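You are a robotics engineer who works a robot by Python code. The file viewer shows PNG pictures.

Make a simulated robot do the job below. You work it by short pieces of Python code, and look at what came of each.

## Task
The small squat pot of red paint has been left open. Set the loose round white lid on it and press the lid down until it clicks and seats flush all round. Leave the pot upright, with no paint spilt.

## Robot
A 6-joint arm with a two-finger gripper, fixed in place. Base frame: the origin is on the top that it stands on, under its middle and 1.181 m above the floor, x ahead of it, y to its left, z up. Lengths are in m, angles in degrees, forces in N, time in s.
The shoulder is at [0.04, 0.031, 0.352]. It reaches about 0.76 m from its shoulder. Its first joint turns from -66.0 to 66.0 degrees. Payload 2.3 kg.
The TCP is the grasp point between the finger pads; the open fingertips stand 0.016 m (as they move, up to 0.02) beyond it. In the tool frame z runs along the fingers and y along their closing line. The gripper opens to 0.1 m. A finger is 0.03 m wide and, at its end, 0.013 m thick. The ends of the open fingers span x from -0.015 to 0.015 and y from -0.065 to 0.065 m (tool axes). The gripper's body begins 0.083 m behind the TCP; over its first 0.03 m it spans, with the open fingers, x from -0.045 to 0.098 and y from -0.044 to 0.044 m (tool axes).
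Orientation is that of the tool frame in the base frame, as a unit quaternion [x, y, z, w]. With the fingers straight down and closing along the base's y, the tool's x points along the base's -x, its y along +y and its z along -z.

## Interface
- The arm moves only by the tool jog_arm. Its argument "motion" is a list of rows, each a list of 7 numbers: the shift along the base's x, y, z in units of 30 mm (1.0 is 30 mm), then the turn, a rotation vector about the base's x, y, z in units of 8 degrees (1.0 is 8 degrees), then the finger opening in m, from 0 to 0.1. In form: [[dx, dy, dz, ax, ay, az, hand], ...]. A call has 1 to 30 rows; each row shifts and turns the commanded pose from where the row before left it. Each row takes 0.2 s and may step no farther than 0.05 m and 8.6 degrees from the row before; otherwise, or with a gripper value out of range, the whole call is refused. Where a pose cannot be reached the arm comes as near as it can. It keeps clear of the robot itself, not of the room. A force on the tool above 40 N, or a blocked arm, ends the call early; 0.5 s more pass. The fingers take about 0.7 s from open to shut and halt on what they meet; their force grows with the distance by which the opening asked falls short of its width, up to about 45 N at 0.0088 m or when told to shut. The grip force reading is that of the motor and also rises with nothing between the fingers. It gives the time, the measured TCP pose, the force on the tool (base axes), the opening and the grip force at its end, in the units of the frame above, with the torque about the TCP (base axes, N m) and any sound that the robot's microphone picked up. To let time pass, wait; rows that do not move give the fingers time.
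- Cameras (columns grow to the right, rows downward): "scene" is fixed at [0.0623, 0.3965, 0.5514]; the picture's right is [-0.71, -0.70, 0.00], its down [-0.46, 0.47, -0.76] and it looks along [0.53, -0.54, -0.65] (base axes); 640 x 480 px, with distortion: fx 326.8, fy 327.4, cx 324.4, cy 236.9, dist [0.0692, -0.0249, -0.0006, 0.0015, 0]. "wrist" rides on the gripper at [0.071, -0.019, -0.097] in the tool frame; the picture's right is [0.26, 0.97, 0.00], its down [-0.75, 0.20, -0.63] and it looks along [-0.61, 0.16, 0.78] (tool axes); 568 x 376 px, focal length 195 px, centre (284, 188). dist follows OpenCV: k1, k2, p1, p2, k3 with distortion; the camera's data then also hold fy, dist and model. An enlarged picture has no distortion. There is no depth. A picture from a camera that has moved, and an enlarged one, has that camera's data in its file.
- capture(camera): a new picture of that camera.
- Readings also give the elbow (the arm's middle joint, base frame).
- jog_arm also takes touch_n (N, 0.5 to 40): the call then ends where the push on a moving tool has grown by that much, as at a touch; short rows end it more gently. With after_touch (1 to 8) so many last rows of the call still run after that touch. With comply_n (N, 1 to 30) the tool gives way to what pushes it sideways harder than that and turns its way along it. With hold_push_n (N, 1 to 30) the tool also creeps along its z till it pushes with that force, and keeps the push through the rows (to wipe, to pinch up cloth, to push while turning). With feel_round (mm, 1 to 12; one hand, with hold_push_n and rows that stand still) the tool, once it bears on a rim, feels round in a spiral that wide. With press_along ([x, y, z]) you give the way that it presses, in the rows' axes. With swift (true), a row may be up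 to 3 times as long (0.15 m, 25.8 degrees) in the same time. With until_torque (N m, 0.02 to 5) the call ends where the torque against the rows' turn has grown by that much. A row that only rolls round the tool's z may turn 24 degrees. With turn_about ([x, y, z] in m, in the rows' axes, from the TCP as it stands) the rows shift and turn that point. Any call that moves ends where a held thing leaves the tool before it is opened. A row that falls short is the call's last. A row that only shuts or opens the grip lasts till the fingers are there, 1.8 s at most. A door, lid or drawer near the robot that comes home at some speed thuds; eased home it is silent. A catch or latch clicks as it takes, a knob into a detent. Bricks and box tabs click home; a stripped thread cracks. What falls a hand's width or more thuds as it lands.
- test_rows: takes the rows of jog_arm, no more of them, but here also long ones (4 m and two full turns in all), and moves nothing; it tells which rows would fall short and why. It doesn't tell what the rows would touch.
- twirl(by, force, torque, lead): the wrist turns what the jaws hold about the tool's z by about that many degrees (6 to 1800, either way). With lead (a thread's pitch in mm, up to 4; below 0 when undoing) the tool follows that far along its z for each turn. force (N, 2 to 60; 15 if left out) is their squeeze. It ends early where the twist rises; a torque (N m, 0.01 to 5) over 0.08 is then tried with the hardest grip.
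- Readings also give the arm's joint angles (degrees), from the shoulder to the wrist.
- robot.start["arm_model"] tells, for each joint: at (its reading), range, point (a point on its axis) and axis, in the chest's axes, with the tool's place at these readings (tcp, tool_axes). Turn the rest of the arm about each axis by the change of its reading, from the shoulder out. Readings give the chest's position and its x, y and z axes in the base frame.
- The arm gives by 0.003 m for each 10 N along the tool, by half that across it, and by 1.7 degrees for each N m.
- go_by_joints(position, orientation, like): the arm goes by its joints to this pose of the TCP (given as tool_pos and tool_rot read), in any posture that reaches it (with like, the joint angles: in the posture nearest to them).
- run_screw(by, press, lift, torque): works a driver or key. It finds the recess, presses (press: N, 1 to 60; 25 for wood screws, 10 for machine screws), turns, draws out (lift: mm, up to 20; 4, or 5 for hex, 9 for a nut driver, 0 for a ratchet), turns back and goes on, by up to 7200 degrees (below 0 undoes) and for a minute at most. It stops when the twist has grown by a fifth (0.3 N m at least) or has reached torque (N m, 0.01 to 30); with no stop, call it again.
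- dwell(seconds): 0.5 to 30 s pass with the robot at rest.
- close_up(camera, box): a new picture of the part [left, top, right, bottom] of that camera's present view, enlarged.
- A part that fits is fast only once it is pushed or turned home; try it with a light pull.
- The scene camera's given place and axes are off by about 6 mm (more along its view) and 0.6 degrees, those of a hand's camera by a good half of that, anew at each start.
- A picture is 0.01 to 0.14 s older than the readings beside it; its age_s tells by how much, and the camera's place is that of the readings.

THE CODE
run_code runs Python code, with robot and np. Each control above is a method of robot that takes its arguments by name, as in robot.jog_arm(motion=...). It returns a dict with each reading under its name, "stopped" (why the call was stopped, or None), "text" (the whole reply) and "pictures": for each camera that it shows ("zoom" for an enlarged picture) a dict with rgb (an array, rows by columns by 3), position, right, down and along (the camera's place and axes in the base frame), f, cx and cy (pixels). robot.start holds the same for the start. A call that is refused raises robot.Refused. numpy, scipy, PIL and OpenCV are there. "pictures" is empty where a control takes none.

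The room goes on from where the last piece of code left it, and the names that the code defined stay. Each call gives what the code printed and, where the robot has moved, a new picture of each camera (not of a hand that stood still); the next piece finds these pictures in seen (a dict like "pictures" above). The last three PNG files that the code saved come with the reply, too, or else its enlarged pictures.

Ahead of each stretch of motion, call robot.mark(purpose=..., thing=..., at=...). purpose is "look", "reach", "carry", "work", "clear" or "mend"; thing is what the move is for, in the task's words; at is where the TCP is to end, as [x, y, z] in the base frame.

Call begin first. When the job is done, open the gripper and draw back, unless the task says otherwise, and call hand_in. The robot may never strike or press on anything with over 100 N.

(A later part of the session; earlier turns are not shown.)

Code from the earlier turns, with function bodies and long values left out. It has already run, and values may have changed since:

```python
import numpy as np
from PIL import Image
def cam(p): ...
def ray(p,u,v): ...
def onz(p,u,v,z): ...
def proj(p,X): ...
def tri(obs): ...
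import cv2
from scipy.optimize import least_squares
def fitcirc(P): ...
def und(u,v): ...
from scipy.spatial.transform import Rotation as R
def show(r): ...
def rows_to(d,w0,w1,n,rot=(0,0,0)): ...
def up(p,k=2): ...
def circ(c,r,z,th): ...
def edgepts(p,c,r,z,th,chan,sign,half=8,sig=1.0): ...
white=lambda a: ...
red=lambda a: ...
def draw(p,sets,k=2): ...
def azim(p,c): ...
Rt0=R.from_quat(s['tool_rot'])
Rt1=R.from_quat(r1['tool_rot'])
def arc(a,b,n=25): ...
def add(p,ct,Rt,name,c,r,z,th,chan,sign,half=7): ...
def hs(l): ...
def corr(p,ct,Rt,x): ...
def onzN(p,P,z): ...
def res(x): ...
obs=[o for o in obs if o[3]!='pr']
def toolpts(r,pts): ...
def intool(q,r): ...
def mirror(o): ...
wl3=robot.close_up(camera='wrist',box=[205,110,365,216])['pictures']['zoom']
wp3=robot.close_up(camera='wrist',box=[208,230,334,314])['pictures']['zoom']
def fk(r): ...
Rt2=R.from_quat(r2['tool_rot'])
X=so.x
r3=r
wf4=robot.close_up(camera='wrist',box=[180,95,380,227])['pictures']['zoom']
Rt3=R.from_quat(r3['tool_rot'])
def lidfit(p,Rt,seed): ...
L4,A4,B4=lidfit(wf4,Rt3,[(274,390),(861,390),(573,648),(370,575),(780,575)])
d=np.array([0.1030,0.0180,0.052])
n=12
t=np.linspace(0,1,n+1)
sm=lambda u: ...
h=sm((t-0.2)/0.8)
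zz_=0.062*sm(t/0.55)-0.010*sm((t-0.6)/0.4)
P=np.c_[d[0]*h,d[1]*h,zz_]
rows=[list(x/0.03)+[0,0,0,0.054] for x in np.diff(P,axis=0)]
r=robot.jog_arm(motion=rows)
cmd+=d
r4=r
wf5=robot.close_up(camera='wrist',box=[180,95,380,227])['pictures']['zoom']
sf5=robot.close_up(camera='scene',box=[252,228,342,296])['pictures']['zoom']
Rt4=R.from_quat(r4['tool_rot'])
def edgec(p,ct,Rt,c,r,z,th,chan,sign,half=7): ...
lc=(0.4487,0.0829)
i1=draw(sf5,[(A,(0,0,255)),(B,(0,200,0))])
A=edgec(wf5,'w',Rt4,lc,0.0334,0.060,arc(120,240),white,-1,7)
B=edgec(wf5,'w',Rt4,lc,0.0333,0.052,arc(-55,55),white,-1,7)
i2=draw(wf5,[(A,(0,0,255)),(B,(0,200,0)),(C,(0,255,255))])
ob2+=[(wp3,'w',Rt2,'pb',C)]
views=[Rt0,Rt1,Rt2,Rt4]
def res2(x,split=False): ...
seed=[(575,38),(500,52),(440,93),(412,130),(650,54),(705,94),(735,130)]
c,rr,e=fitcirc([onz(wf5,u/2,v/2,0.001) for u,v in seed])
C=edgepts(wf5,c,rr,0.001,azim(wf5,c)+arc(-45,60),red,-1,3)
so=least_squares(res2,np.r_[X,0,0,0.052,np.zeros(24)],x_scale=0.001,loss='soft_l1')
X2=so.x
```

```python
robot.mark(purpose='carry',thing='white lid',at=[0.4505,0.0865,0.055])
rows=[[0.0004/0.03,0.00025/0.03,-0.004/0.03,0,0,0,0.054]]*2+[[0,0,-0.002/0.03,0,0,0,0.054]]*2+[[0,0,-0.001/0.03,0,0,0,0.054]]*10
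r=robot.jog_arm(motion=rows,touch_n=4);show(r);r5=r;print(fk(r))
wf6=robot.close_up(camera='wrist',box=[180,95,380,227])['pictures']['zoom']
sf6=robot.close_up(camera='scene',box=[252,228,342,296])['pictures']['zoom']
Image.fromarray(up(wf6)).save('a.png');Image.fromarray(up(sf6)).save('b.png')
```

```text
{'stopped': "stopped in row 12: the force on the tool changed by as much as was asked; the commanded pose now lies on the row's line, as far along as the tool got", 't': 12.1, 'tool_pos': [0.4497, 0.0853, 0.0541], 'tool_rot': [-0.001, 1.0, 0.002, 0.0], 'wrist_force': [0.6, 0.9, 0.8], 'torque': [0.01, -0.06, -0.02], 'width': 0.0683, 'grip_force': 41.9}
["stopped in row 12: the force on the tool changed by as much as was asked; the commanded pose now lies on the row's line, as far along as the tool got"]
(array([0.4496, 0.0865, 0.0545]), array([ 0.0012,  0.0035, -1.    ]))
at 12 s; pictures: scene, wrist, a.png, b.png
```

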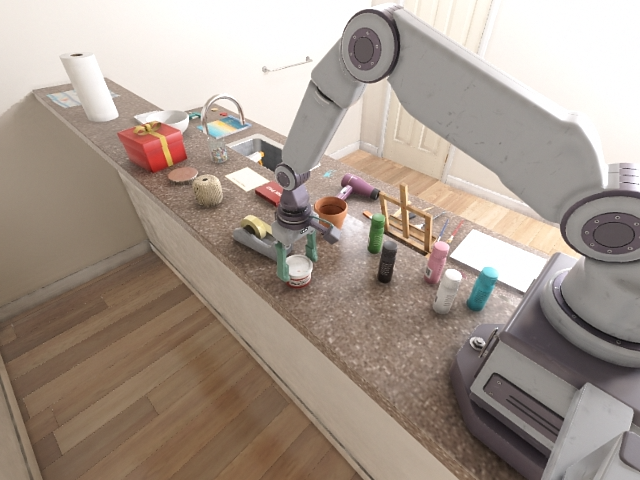

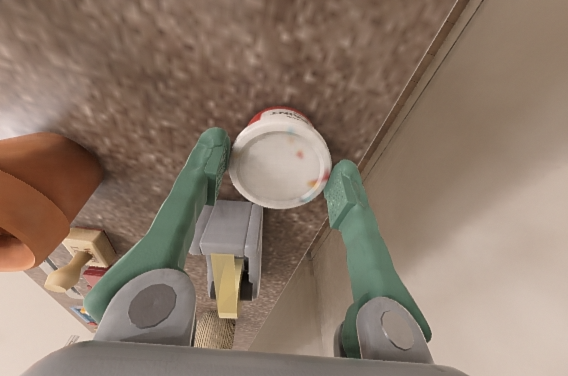

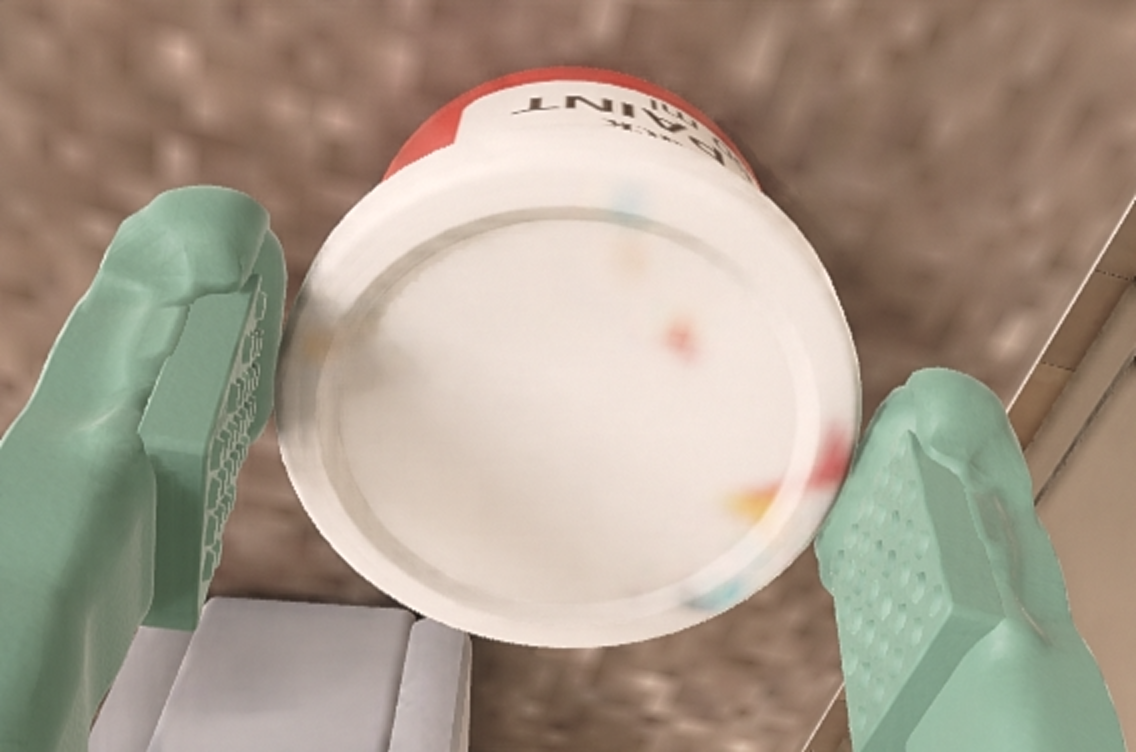

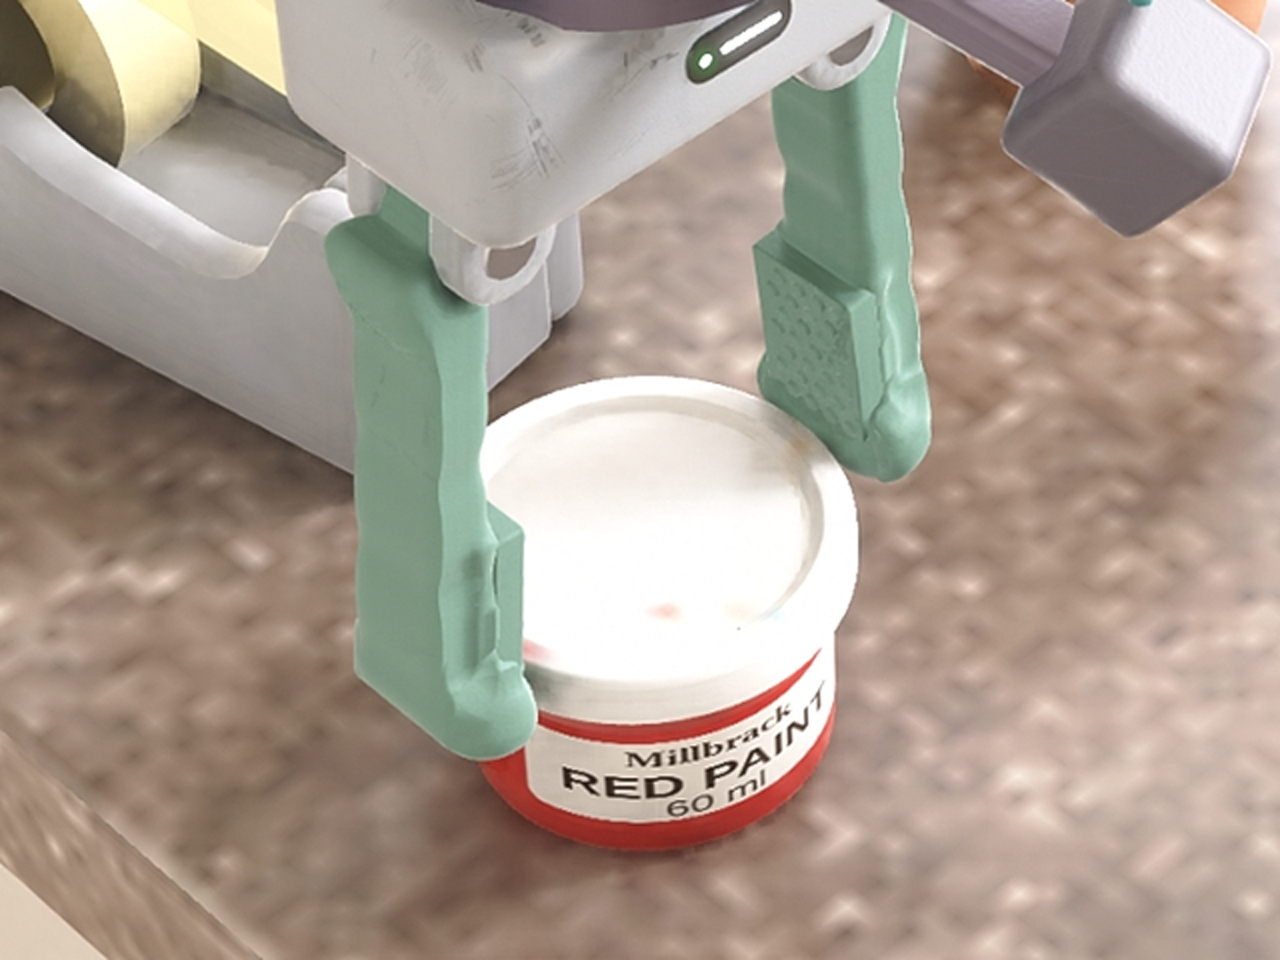

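```python
robot.mark(purpose='work',thing='white lid',at=[0.450,0.086,0.052])
rows=[[0,0,-0.001/0.03,0,0,0,0.054]]*14
r=robot.jog_arm(motion=rows,touch_n=31);show(r);r6=r;print(fk(r));print(r['text'])
wf7=robot.close_up(camera='wrist',box=[180,95,380,227])['pictures']['zoom']
sf7=robot.close_up(camera='scene',box=[252,228,342,296])['pictures']['zoom']
Image.fromarray(up(wf7)).save('a.png');Image.fromarray(up(sf7)).save('b.png')
```

```text
{'stopped': "stopped in row 14: the force on the tool changed by as much as was asked; the commanded pose now lies on the row's line, as far along as the tool got", 't': 15.6, 'tool_pos': [0.4521, 0.0859, 0.0533], 'tool_rot': [-0.001, 1.0, 0.002, 0.0], 'wrist_force': [-1.7, -0.6, 2.9], 'torque': [0.01, -0.01, 0.01], 'width': 0.0683, 'grip_force': 42.5}
['heard: snap', "stopped in row 14: the force on the tool changed by as much as was asked; the commanded pose now lies on the row's line, as far along as the tool got"]
(array([0.4515, 0.0858, 0.0536]), array([ 0.0031,  0.003 , -1.    ]))
t: 15.6
tool_pos: [0.4521, 0.0859, 0.0533]
tool_rot: [-0.001, 1.0, 0.002, 0.0]
wrist_force: [-1.7, -0.6, 2.9]
torque: [0.01, -0.01, 0.01]
width: 0.0683
grip_force: 42.5
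joint angles: [-10.7, 61.7, 0.0, 90.7, 0.3, 27.4, 10.4]
elbow: [0.3182, 0.0597, 0.4685]
joints allow a turn about the tool's z of: [160.0, -180.0]
chest position: [-0.0007, -0.0002, 0.3519]
chest axes: [[1.0, 0.0, 0.0], [0.0, 1.0, 0.0], [0.0, 0.0, 1.0]]
heard: snap
stopped in row 14: the force on the tool changed by as much as was asked; the commanded pose now lies on the row's line, as far along as the tool got
at 16 s; pictures: scene, wrist, a.png, b.png
```

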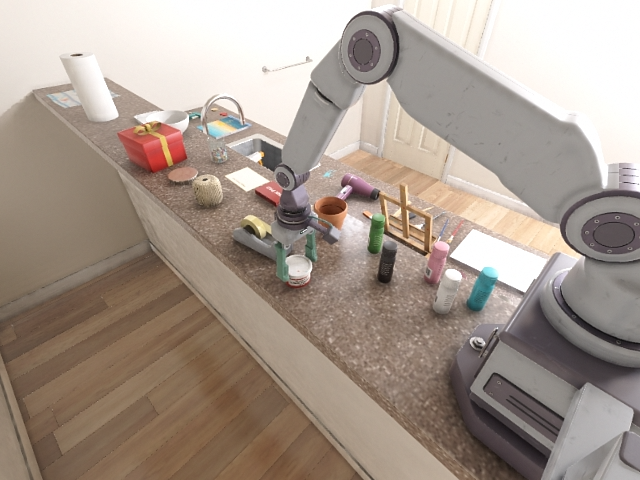

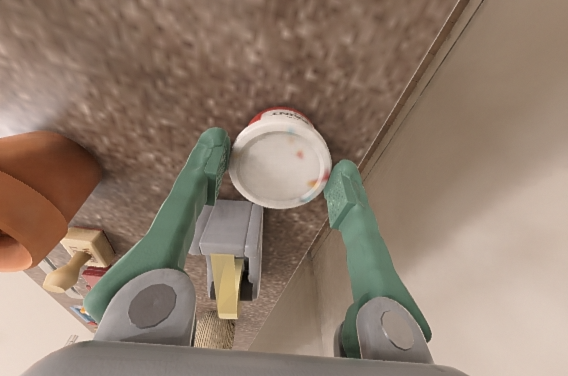

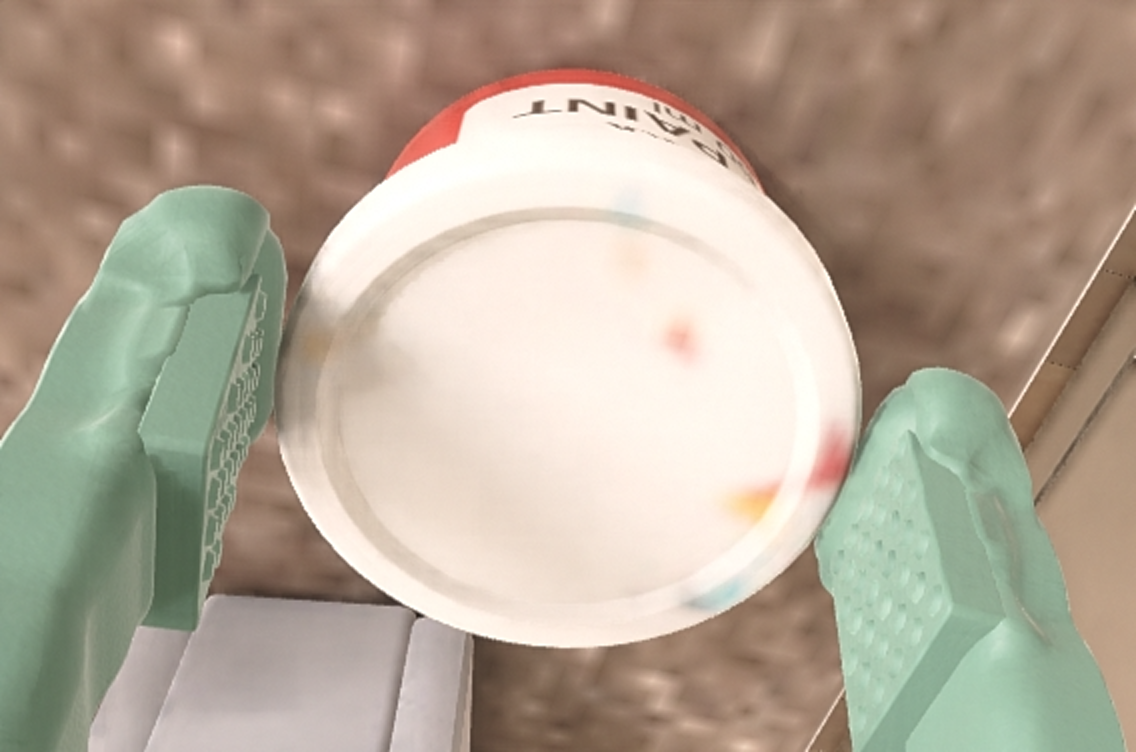

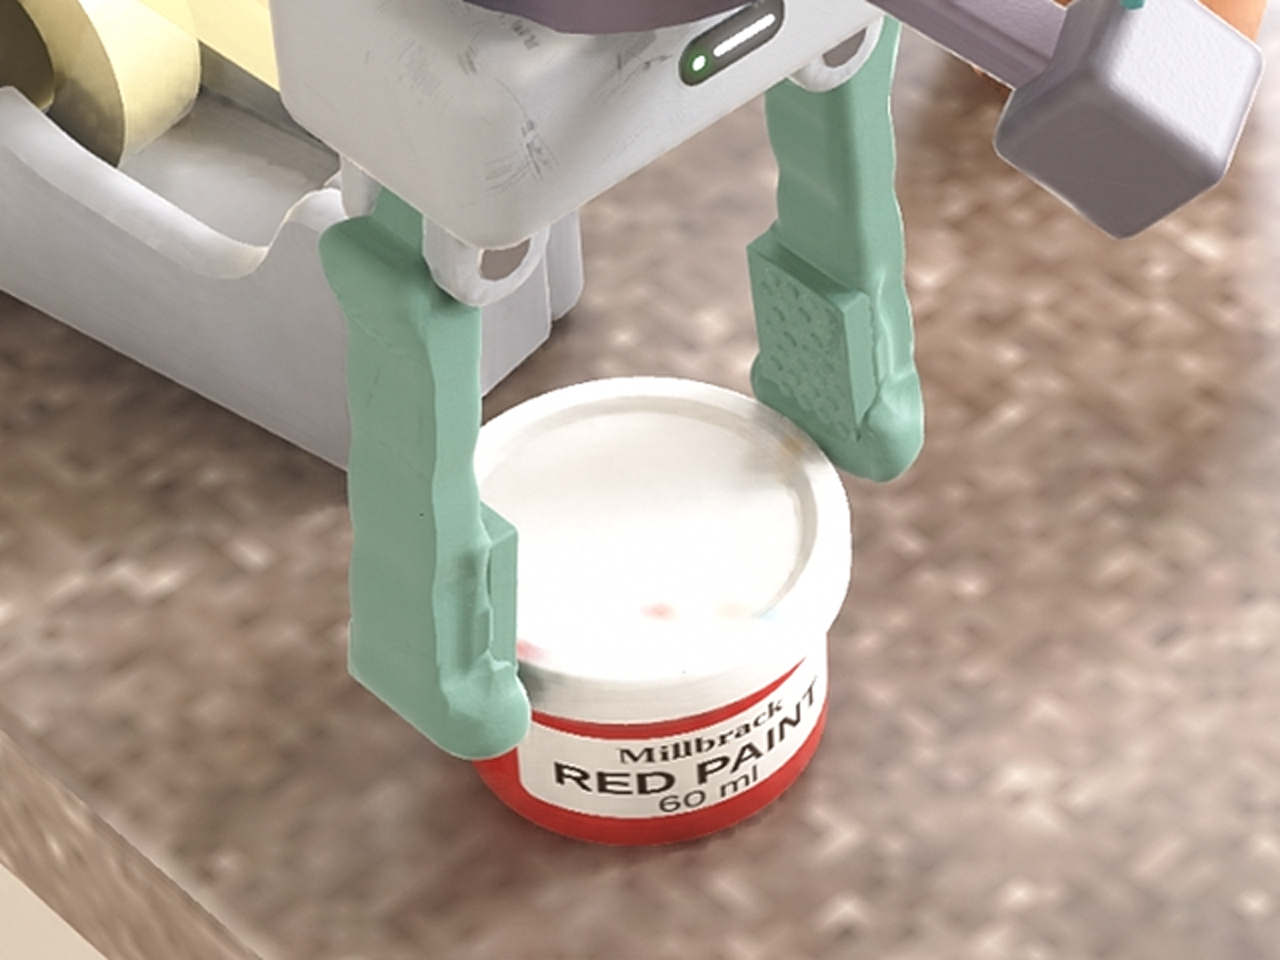

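```python
robot.mark(purpose='work',thing='white lid',at=[0.4515,0.086,0.057])
rows=[[0,0,0.0015/0.03,0,0,0,0.054]]*3+[[0,0,0,0,0,0,0.054]]*3
r=robot.jog_arm(motion=rows);show(r);r7=r;print(fk(r))
wf8=robot.close_up(camera='wrist',box=[180,95,380,227])['pictures']['zoom']
sf8=robot.close_up(camera='scene',box=[252,228,342,296])['pictures']['zoom']
def shift(a,b,box):
    l,t,rr,bb=box;T=a['rgb'][t:bb,l:rr];M=cv2.matchTemplate(b['rgb'],T,cv2.TM_CCOEFF_NORMED);_,m,_,loc=cv2.minMaxLoc(M);return loc[0]-l,loc[1]-t,round(m,2)
print('label',shift(sf7,sf8,(275,368,390,410)),'lid',shift(sf7,sf8,(300,290,400,325)),'wrist label',shift(wf7,wf8,(250,42,350,70)))
Image.fromarray(up(wf8)).save('a.png');Image.fromarray(up(sf8)).save('b.png')
```

```text
{'stopped': None, 't': 16.8, 'tool_pos': [0.4493, 0.0854, 0.0584], 'tool_rot': [-0.001, 1.0, 0.002, 0.0], 'wrist_force': [-0.8, -0.5, -2.4], 'torque': [-0.01, 0.01, 0.02], 'width': 0.0683, 'grip_force': 42.8}
['mean force: [0.1, 0.38, -0.77]']
(array([0.4494, 0.0846, 0.0578]), array([ 0.0014,  0.0027, -1.    ]))
label (7, -8, 0.96) lid (7, -8, 0.98) wrist label (0, 0, 1.0)
at 17 s; pictures: scene, wrist, a.png, b.png
```

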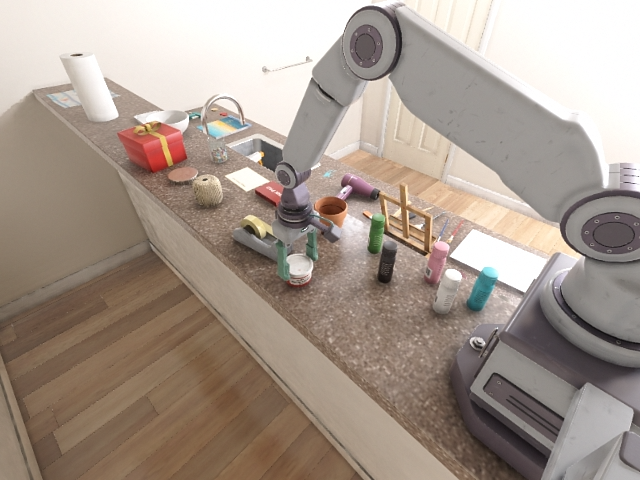

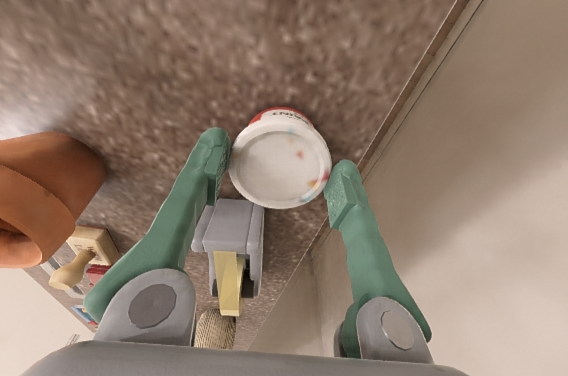

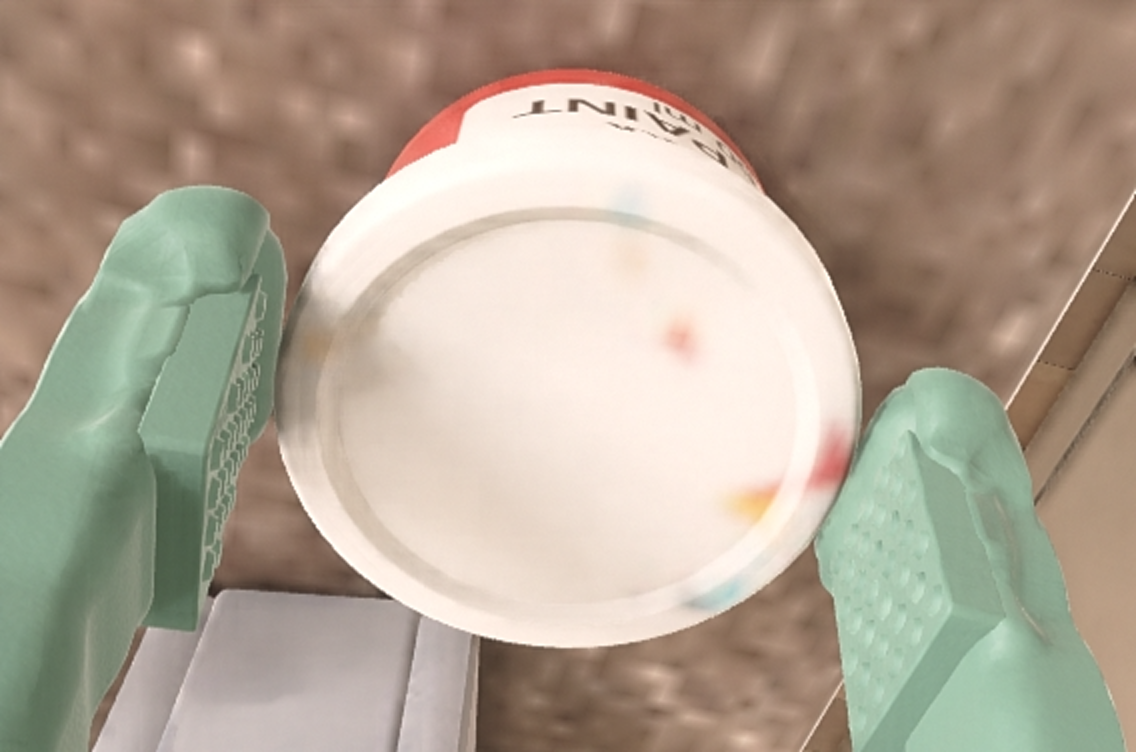

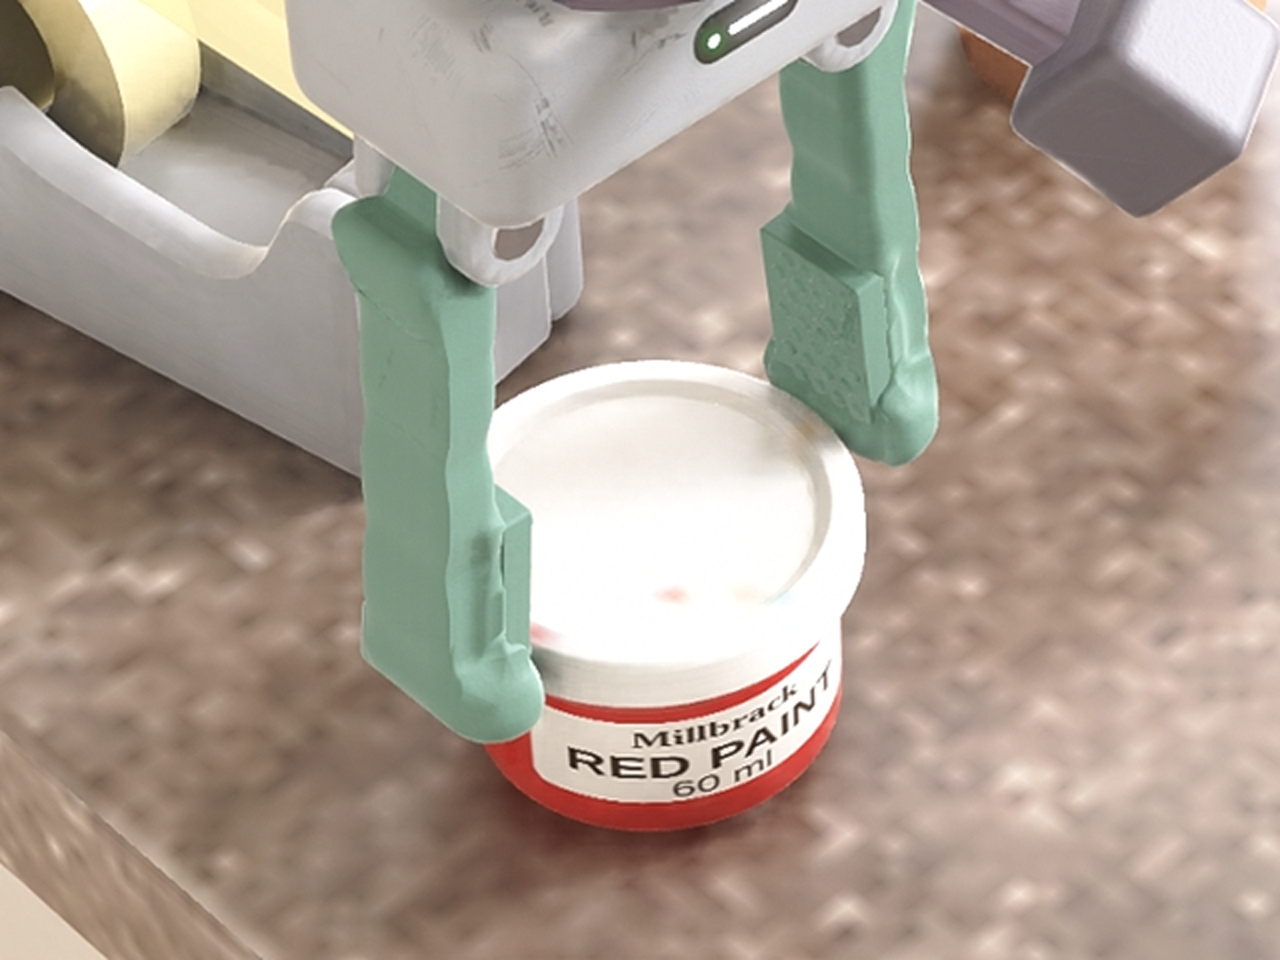

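```python
robot.mark(purpose='carry',thing='pot of red paint',at=[0.450,0.085,0.053])
rows=[[0,0,-0.001/0.03,0,0,0,0.054]]*7
r=robot.jog_arm(motion=rows,touch_n=4);show(r);print(fk(r))
if fk(r)[0][2]<0.0545:
    robot.mark(purpose='clear',thing='white lid',at=[0.43,0.085,0.16])
    n=9;t=np.linspace(0,1,n+1)
    P=np.c_[-0.02*sm((t-0.35)/0.65),0*t,0.107*sm(t)]
    rows=[[0,0,0,0,0,0,0.078],[0,0,0,0,0,0,0.086]]+[list(x/0.03)+[0,0,0,0.09] for x in np.diff(P,axis=0)]
    r=robot.jog_arm(motion=rows);show(r);r9=r
wf9=robot.close_up(camera='wrist',box=[215,70,355,163])['pictures']['zoom']
sf9=robot.close_up(camera='scene',box=[265,247,331,296])['pictures']['zoom']
Image.fromarray(up(wf9)).save('a.png');Image.fromarray(up(sf9)).save('b.png')
```

```text
{'stopped': "stopped in row 6: the force on the tool changed by as much as was asked; the commanded pose now lies on the row's line, as far along as the tool got", 't': 18.5, 'tool_pos': [0.4496, 0.0857, 0.0546], 'tool_rot': [-0.001, 1.0, 0.002, 0.0], 'wrist_force': [0.4, -0.9, -0.1], 'torque': [0.0, -0.03, 0.0], 'width': 0.0683, 'grip_force': 42.3}
["stopped in row 6: the force on the tool changed by as much as was asked; the commanded pose now lies on the row's line, as far along as the tool got"]
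(array([0.45  , 0.0855, 0.0538]), array([ 0.0031,  0.003 , -1.    ]))
{'stopped': None, 't': 21.6, 'tool_pos': [0.4316, 0.0867, 0.1625], 'tool_rot': [-0.001, 1.0, 0.002, 0.0], 'wrist_force': [-0.5, 0.9, 0.0], 'torque': [0.04, 0.01, -0.01], 'width': 0.09, 'grip_force': 0.0}
[]
at 22 s; pictures: scene, wrist, a.png, b.png
```

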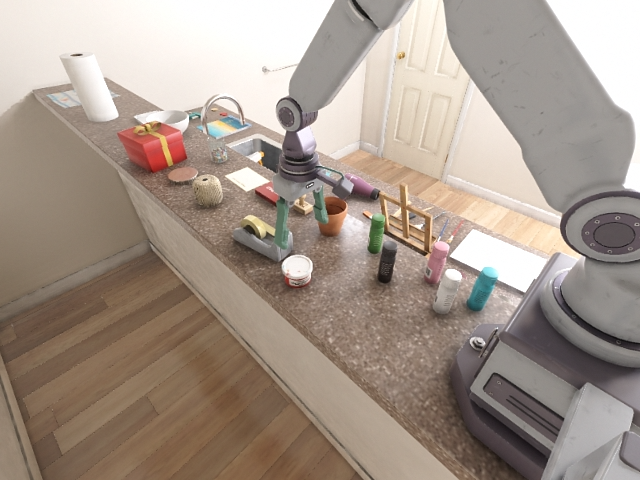

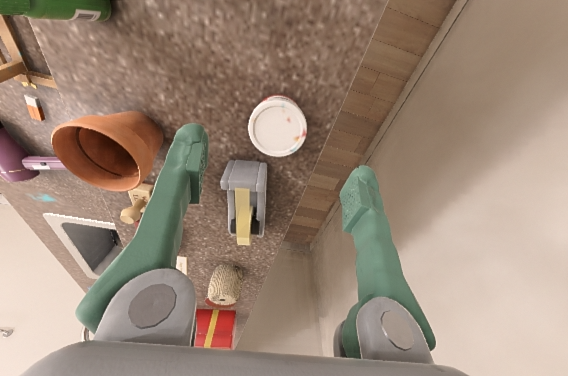

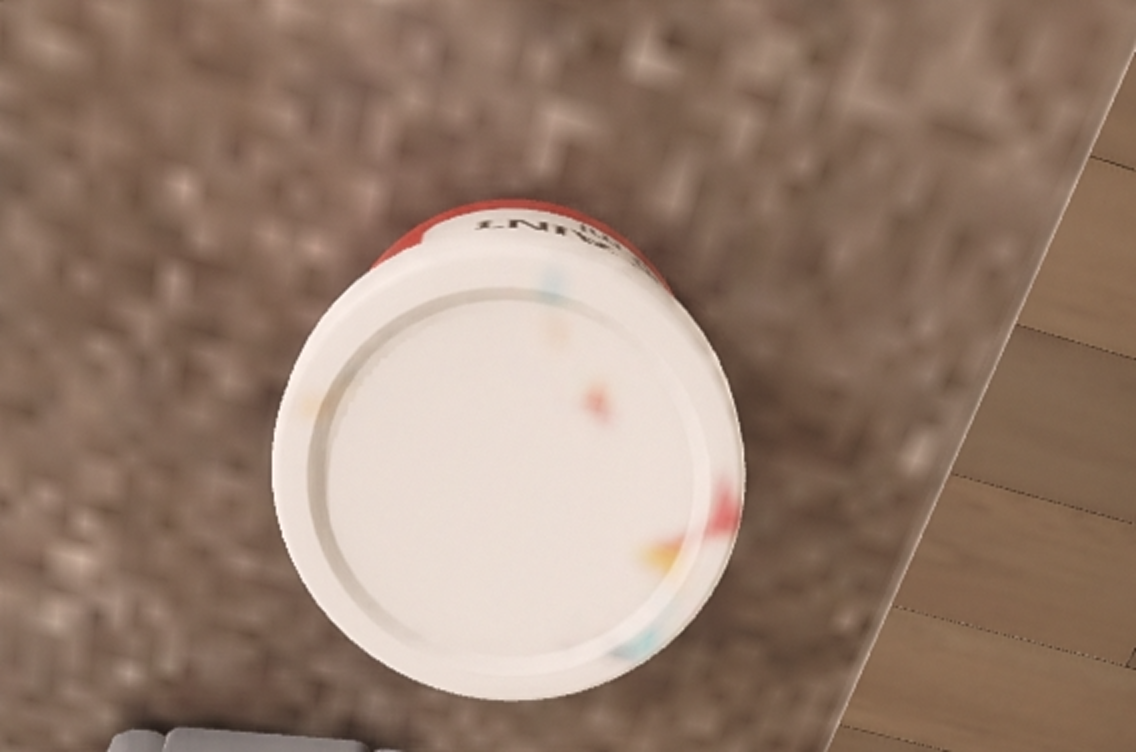

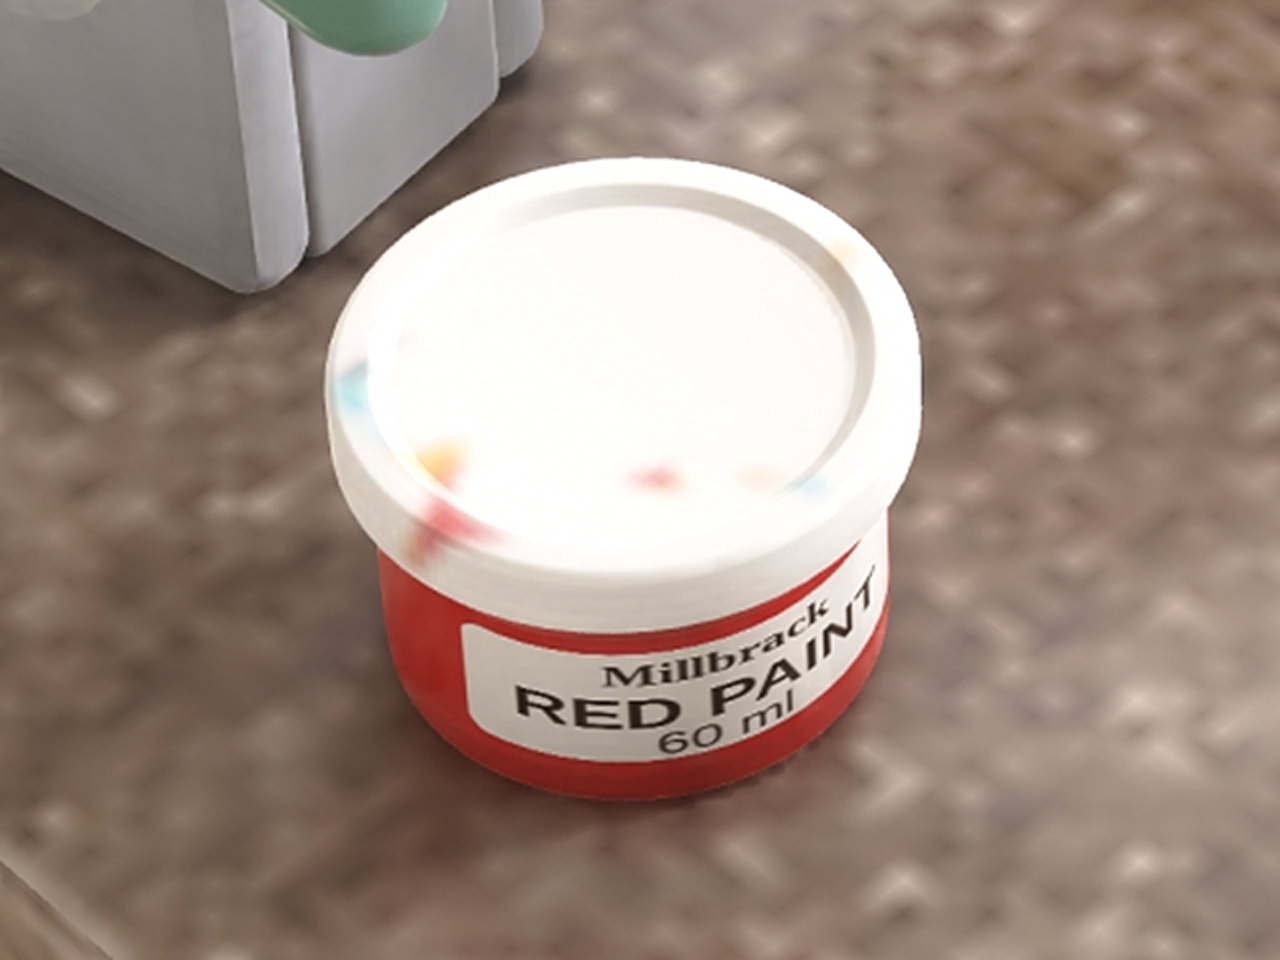

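```python
q=corr(sf9,'s',None,X2);c=X2[17:19];a=azim(sf9,c)
A=edgepts(q,c,X2[14],0.0418,a+arc(100,260),white,-1,8);B=edgepts(q,c,X2[16],0.0338,a+np.r_[arc(-80,35),arc(68,80,4)],white,-1,8)
C=edgepts(q,c,X2[21],0.001,a+arc(-60,60),red,-1,8)
pc=least_squares(lambda y:np.linalg.norm(onzN(q,C,0.001)[:,:2]-y,axis=1)-X2[21],c,x_scale=1e-3).x
def rs(y):
    n=np.array([y[1],y[2],1.]);n/=np.linalg.norm(n);out=[]
    for P,rad,h in ((A,X2[14],X2[15]),(B,X2[16],0.0003)):
        o=np.r_[pc,y[0]]+n*h+q['right']*y[3]
        for u,v in P:
            d=ray(q,u,v);Y=q['position']+d*((o-q['position'])@n)/(d@n);out.append((np.linalg.norm(Y-o)-rad)*1e3)
    return out
f=least_squares(rs,[0.0335,0,0,0],loss='soft_l1',f_scale=0.2)
print('pot moved mm',(pc-c)*1e3,'skirt z',f.x[0],'tilt deg',np.degrees(f.x[1:3]),'side offset mm',f.x[3]*1e3,'rms',np.std(f.fun))
```

```text
pot moved mm [ 0.3068 -0.0645] skirt z 0.0331426809279516 tilt deg [-0.0926 -0.3019] side offset mm 0.060930895762595944 rms 0.06151110085834604
at 22 s; pictures: none, as the robot has not moved
```

Request:
hand_in()

```text
Handed in.
```

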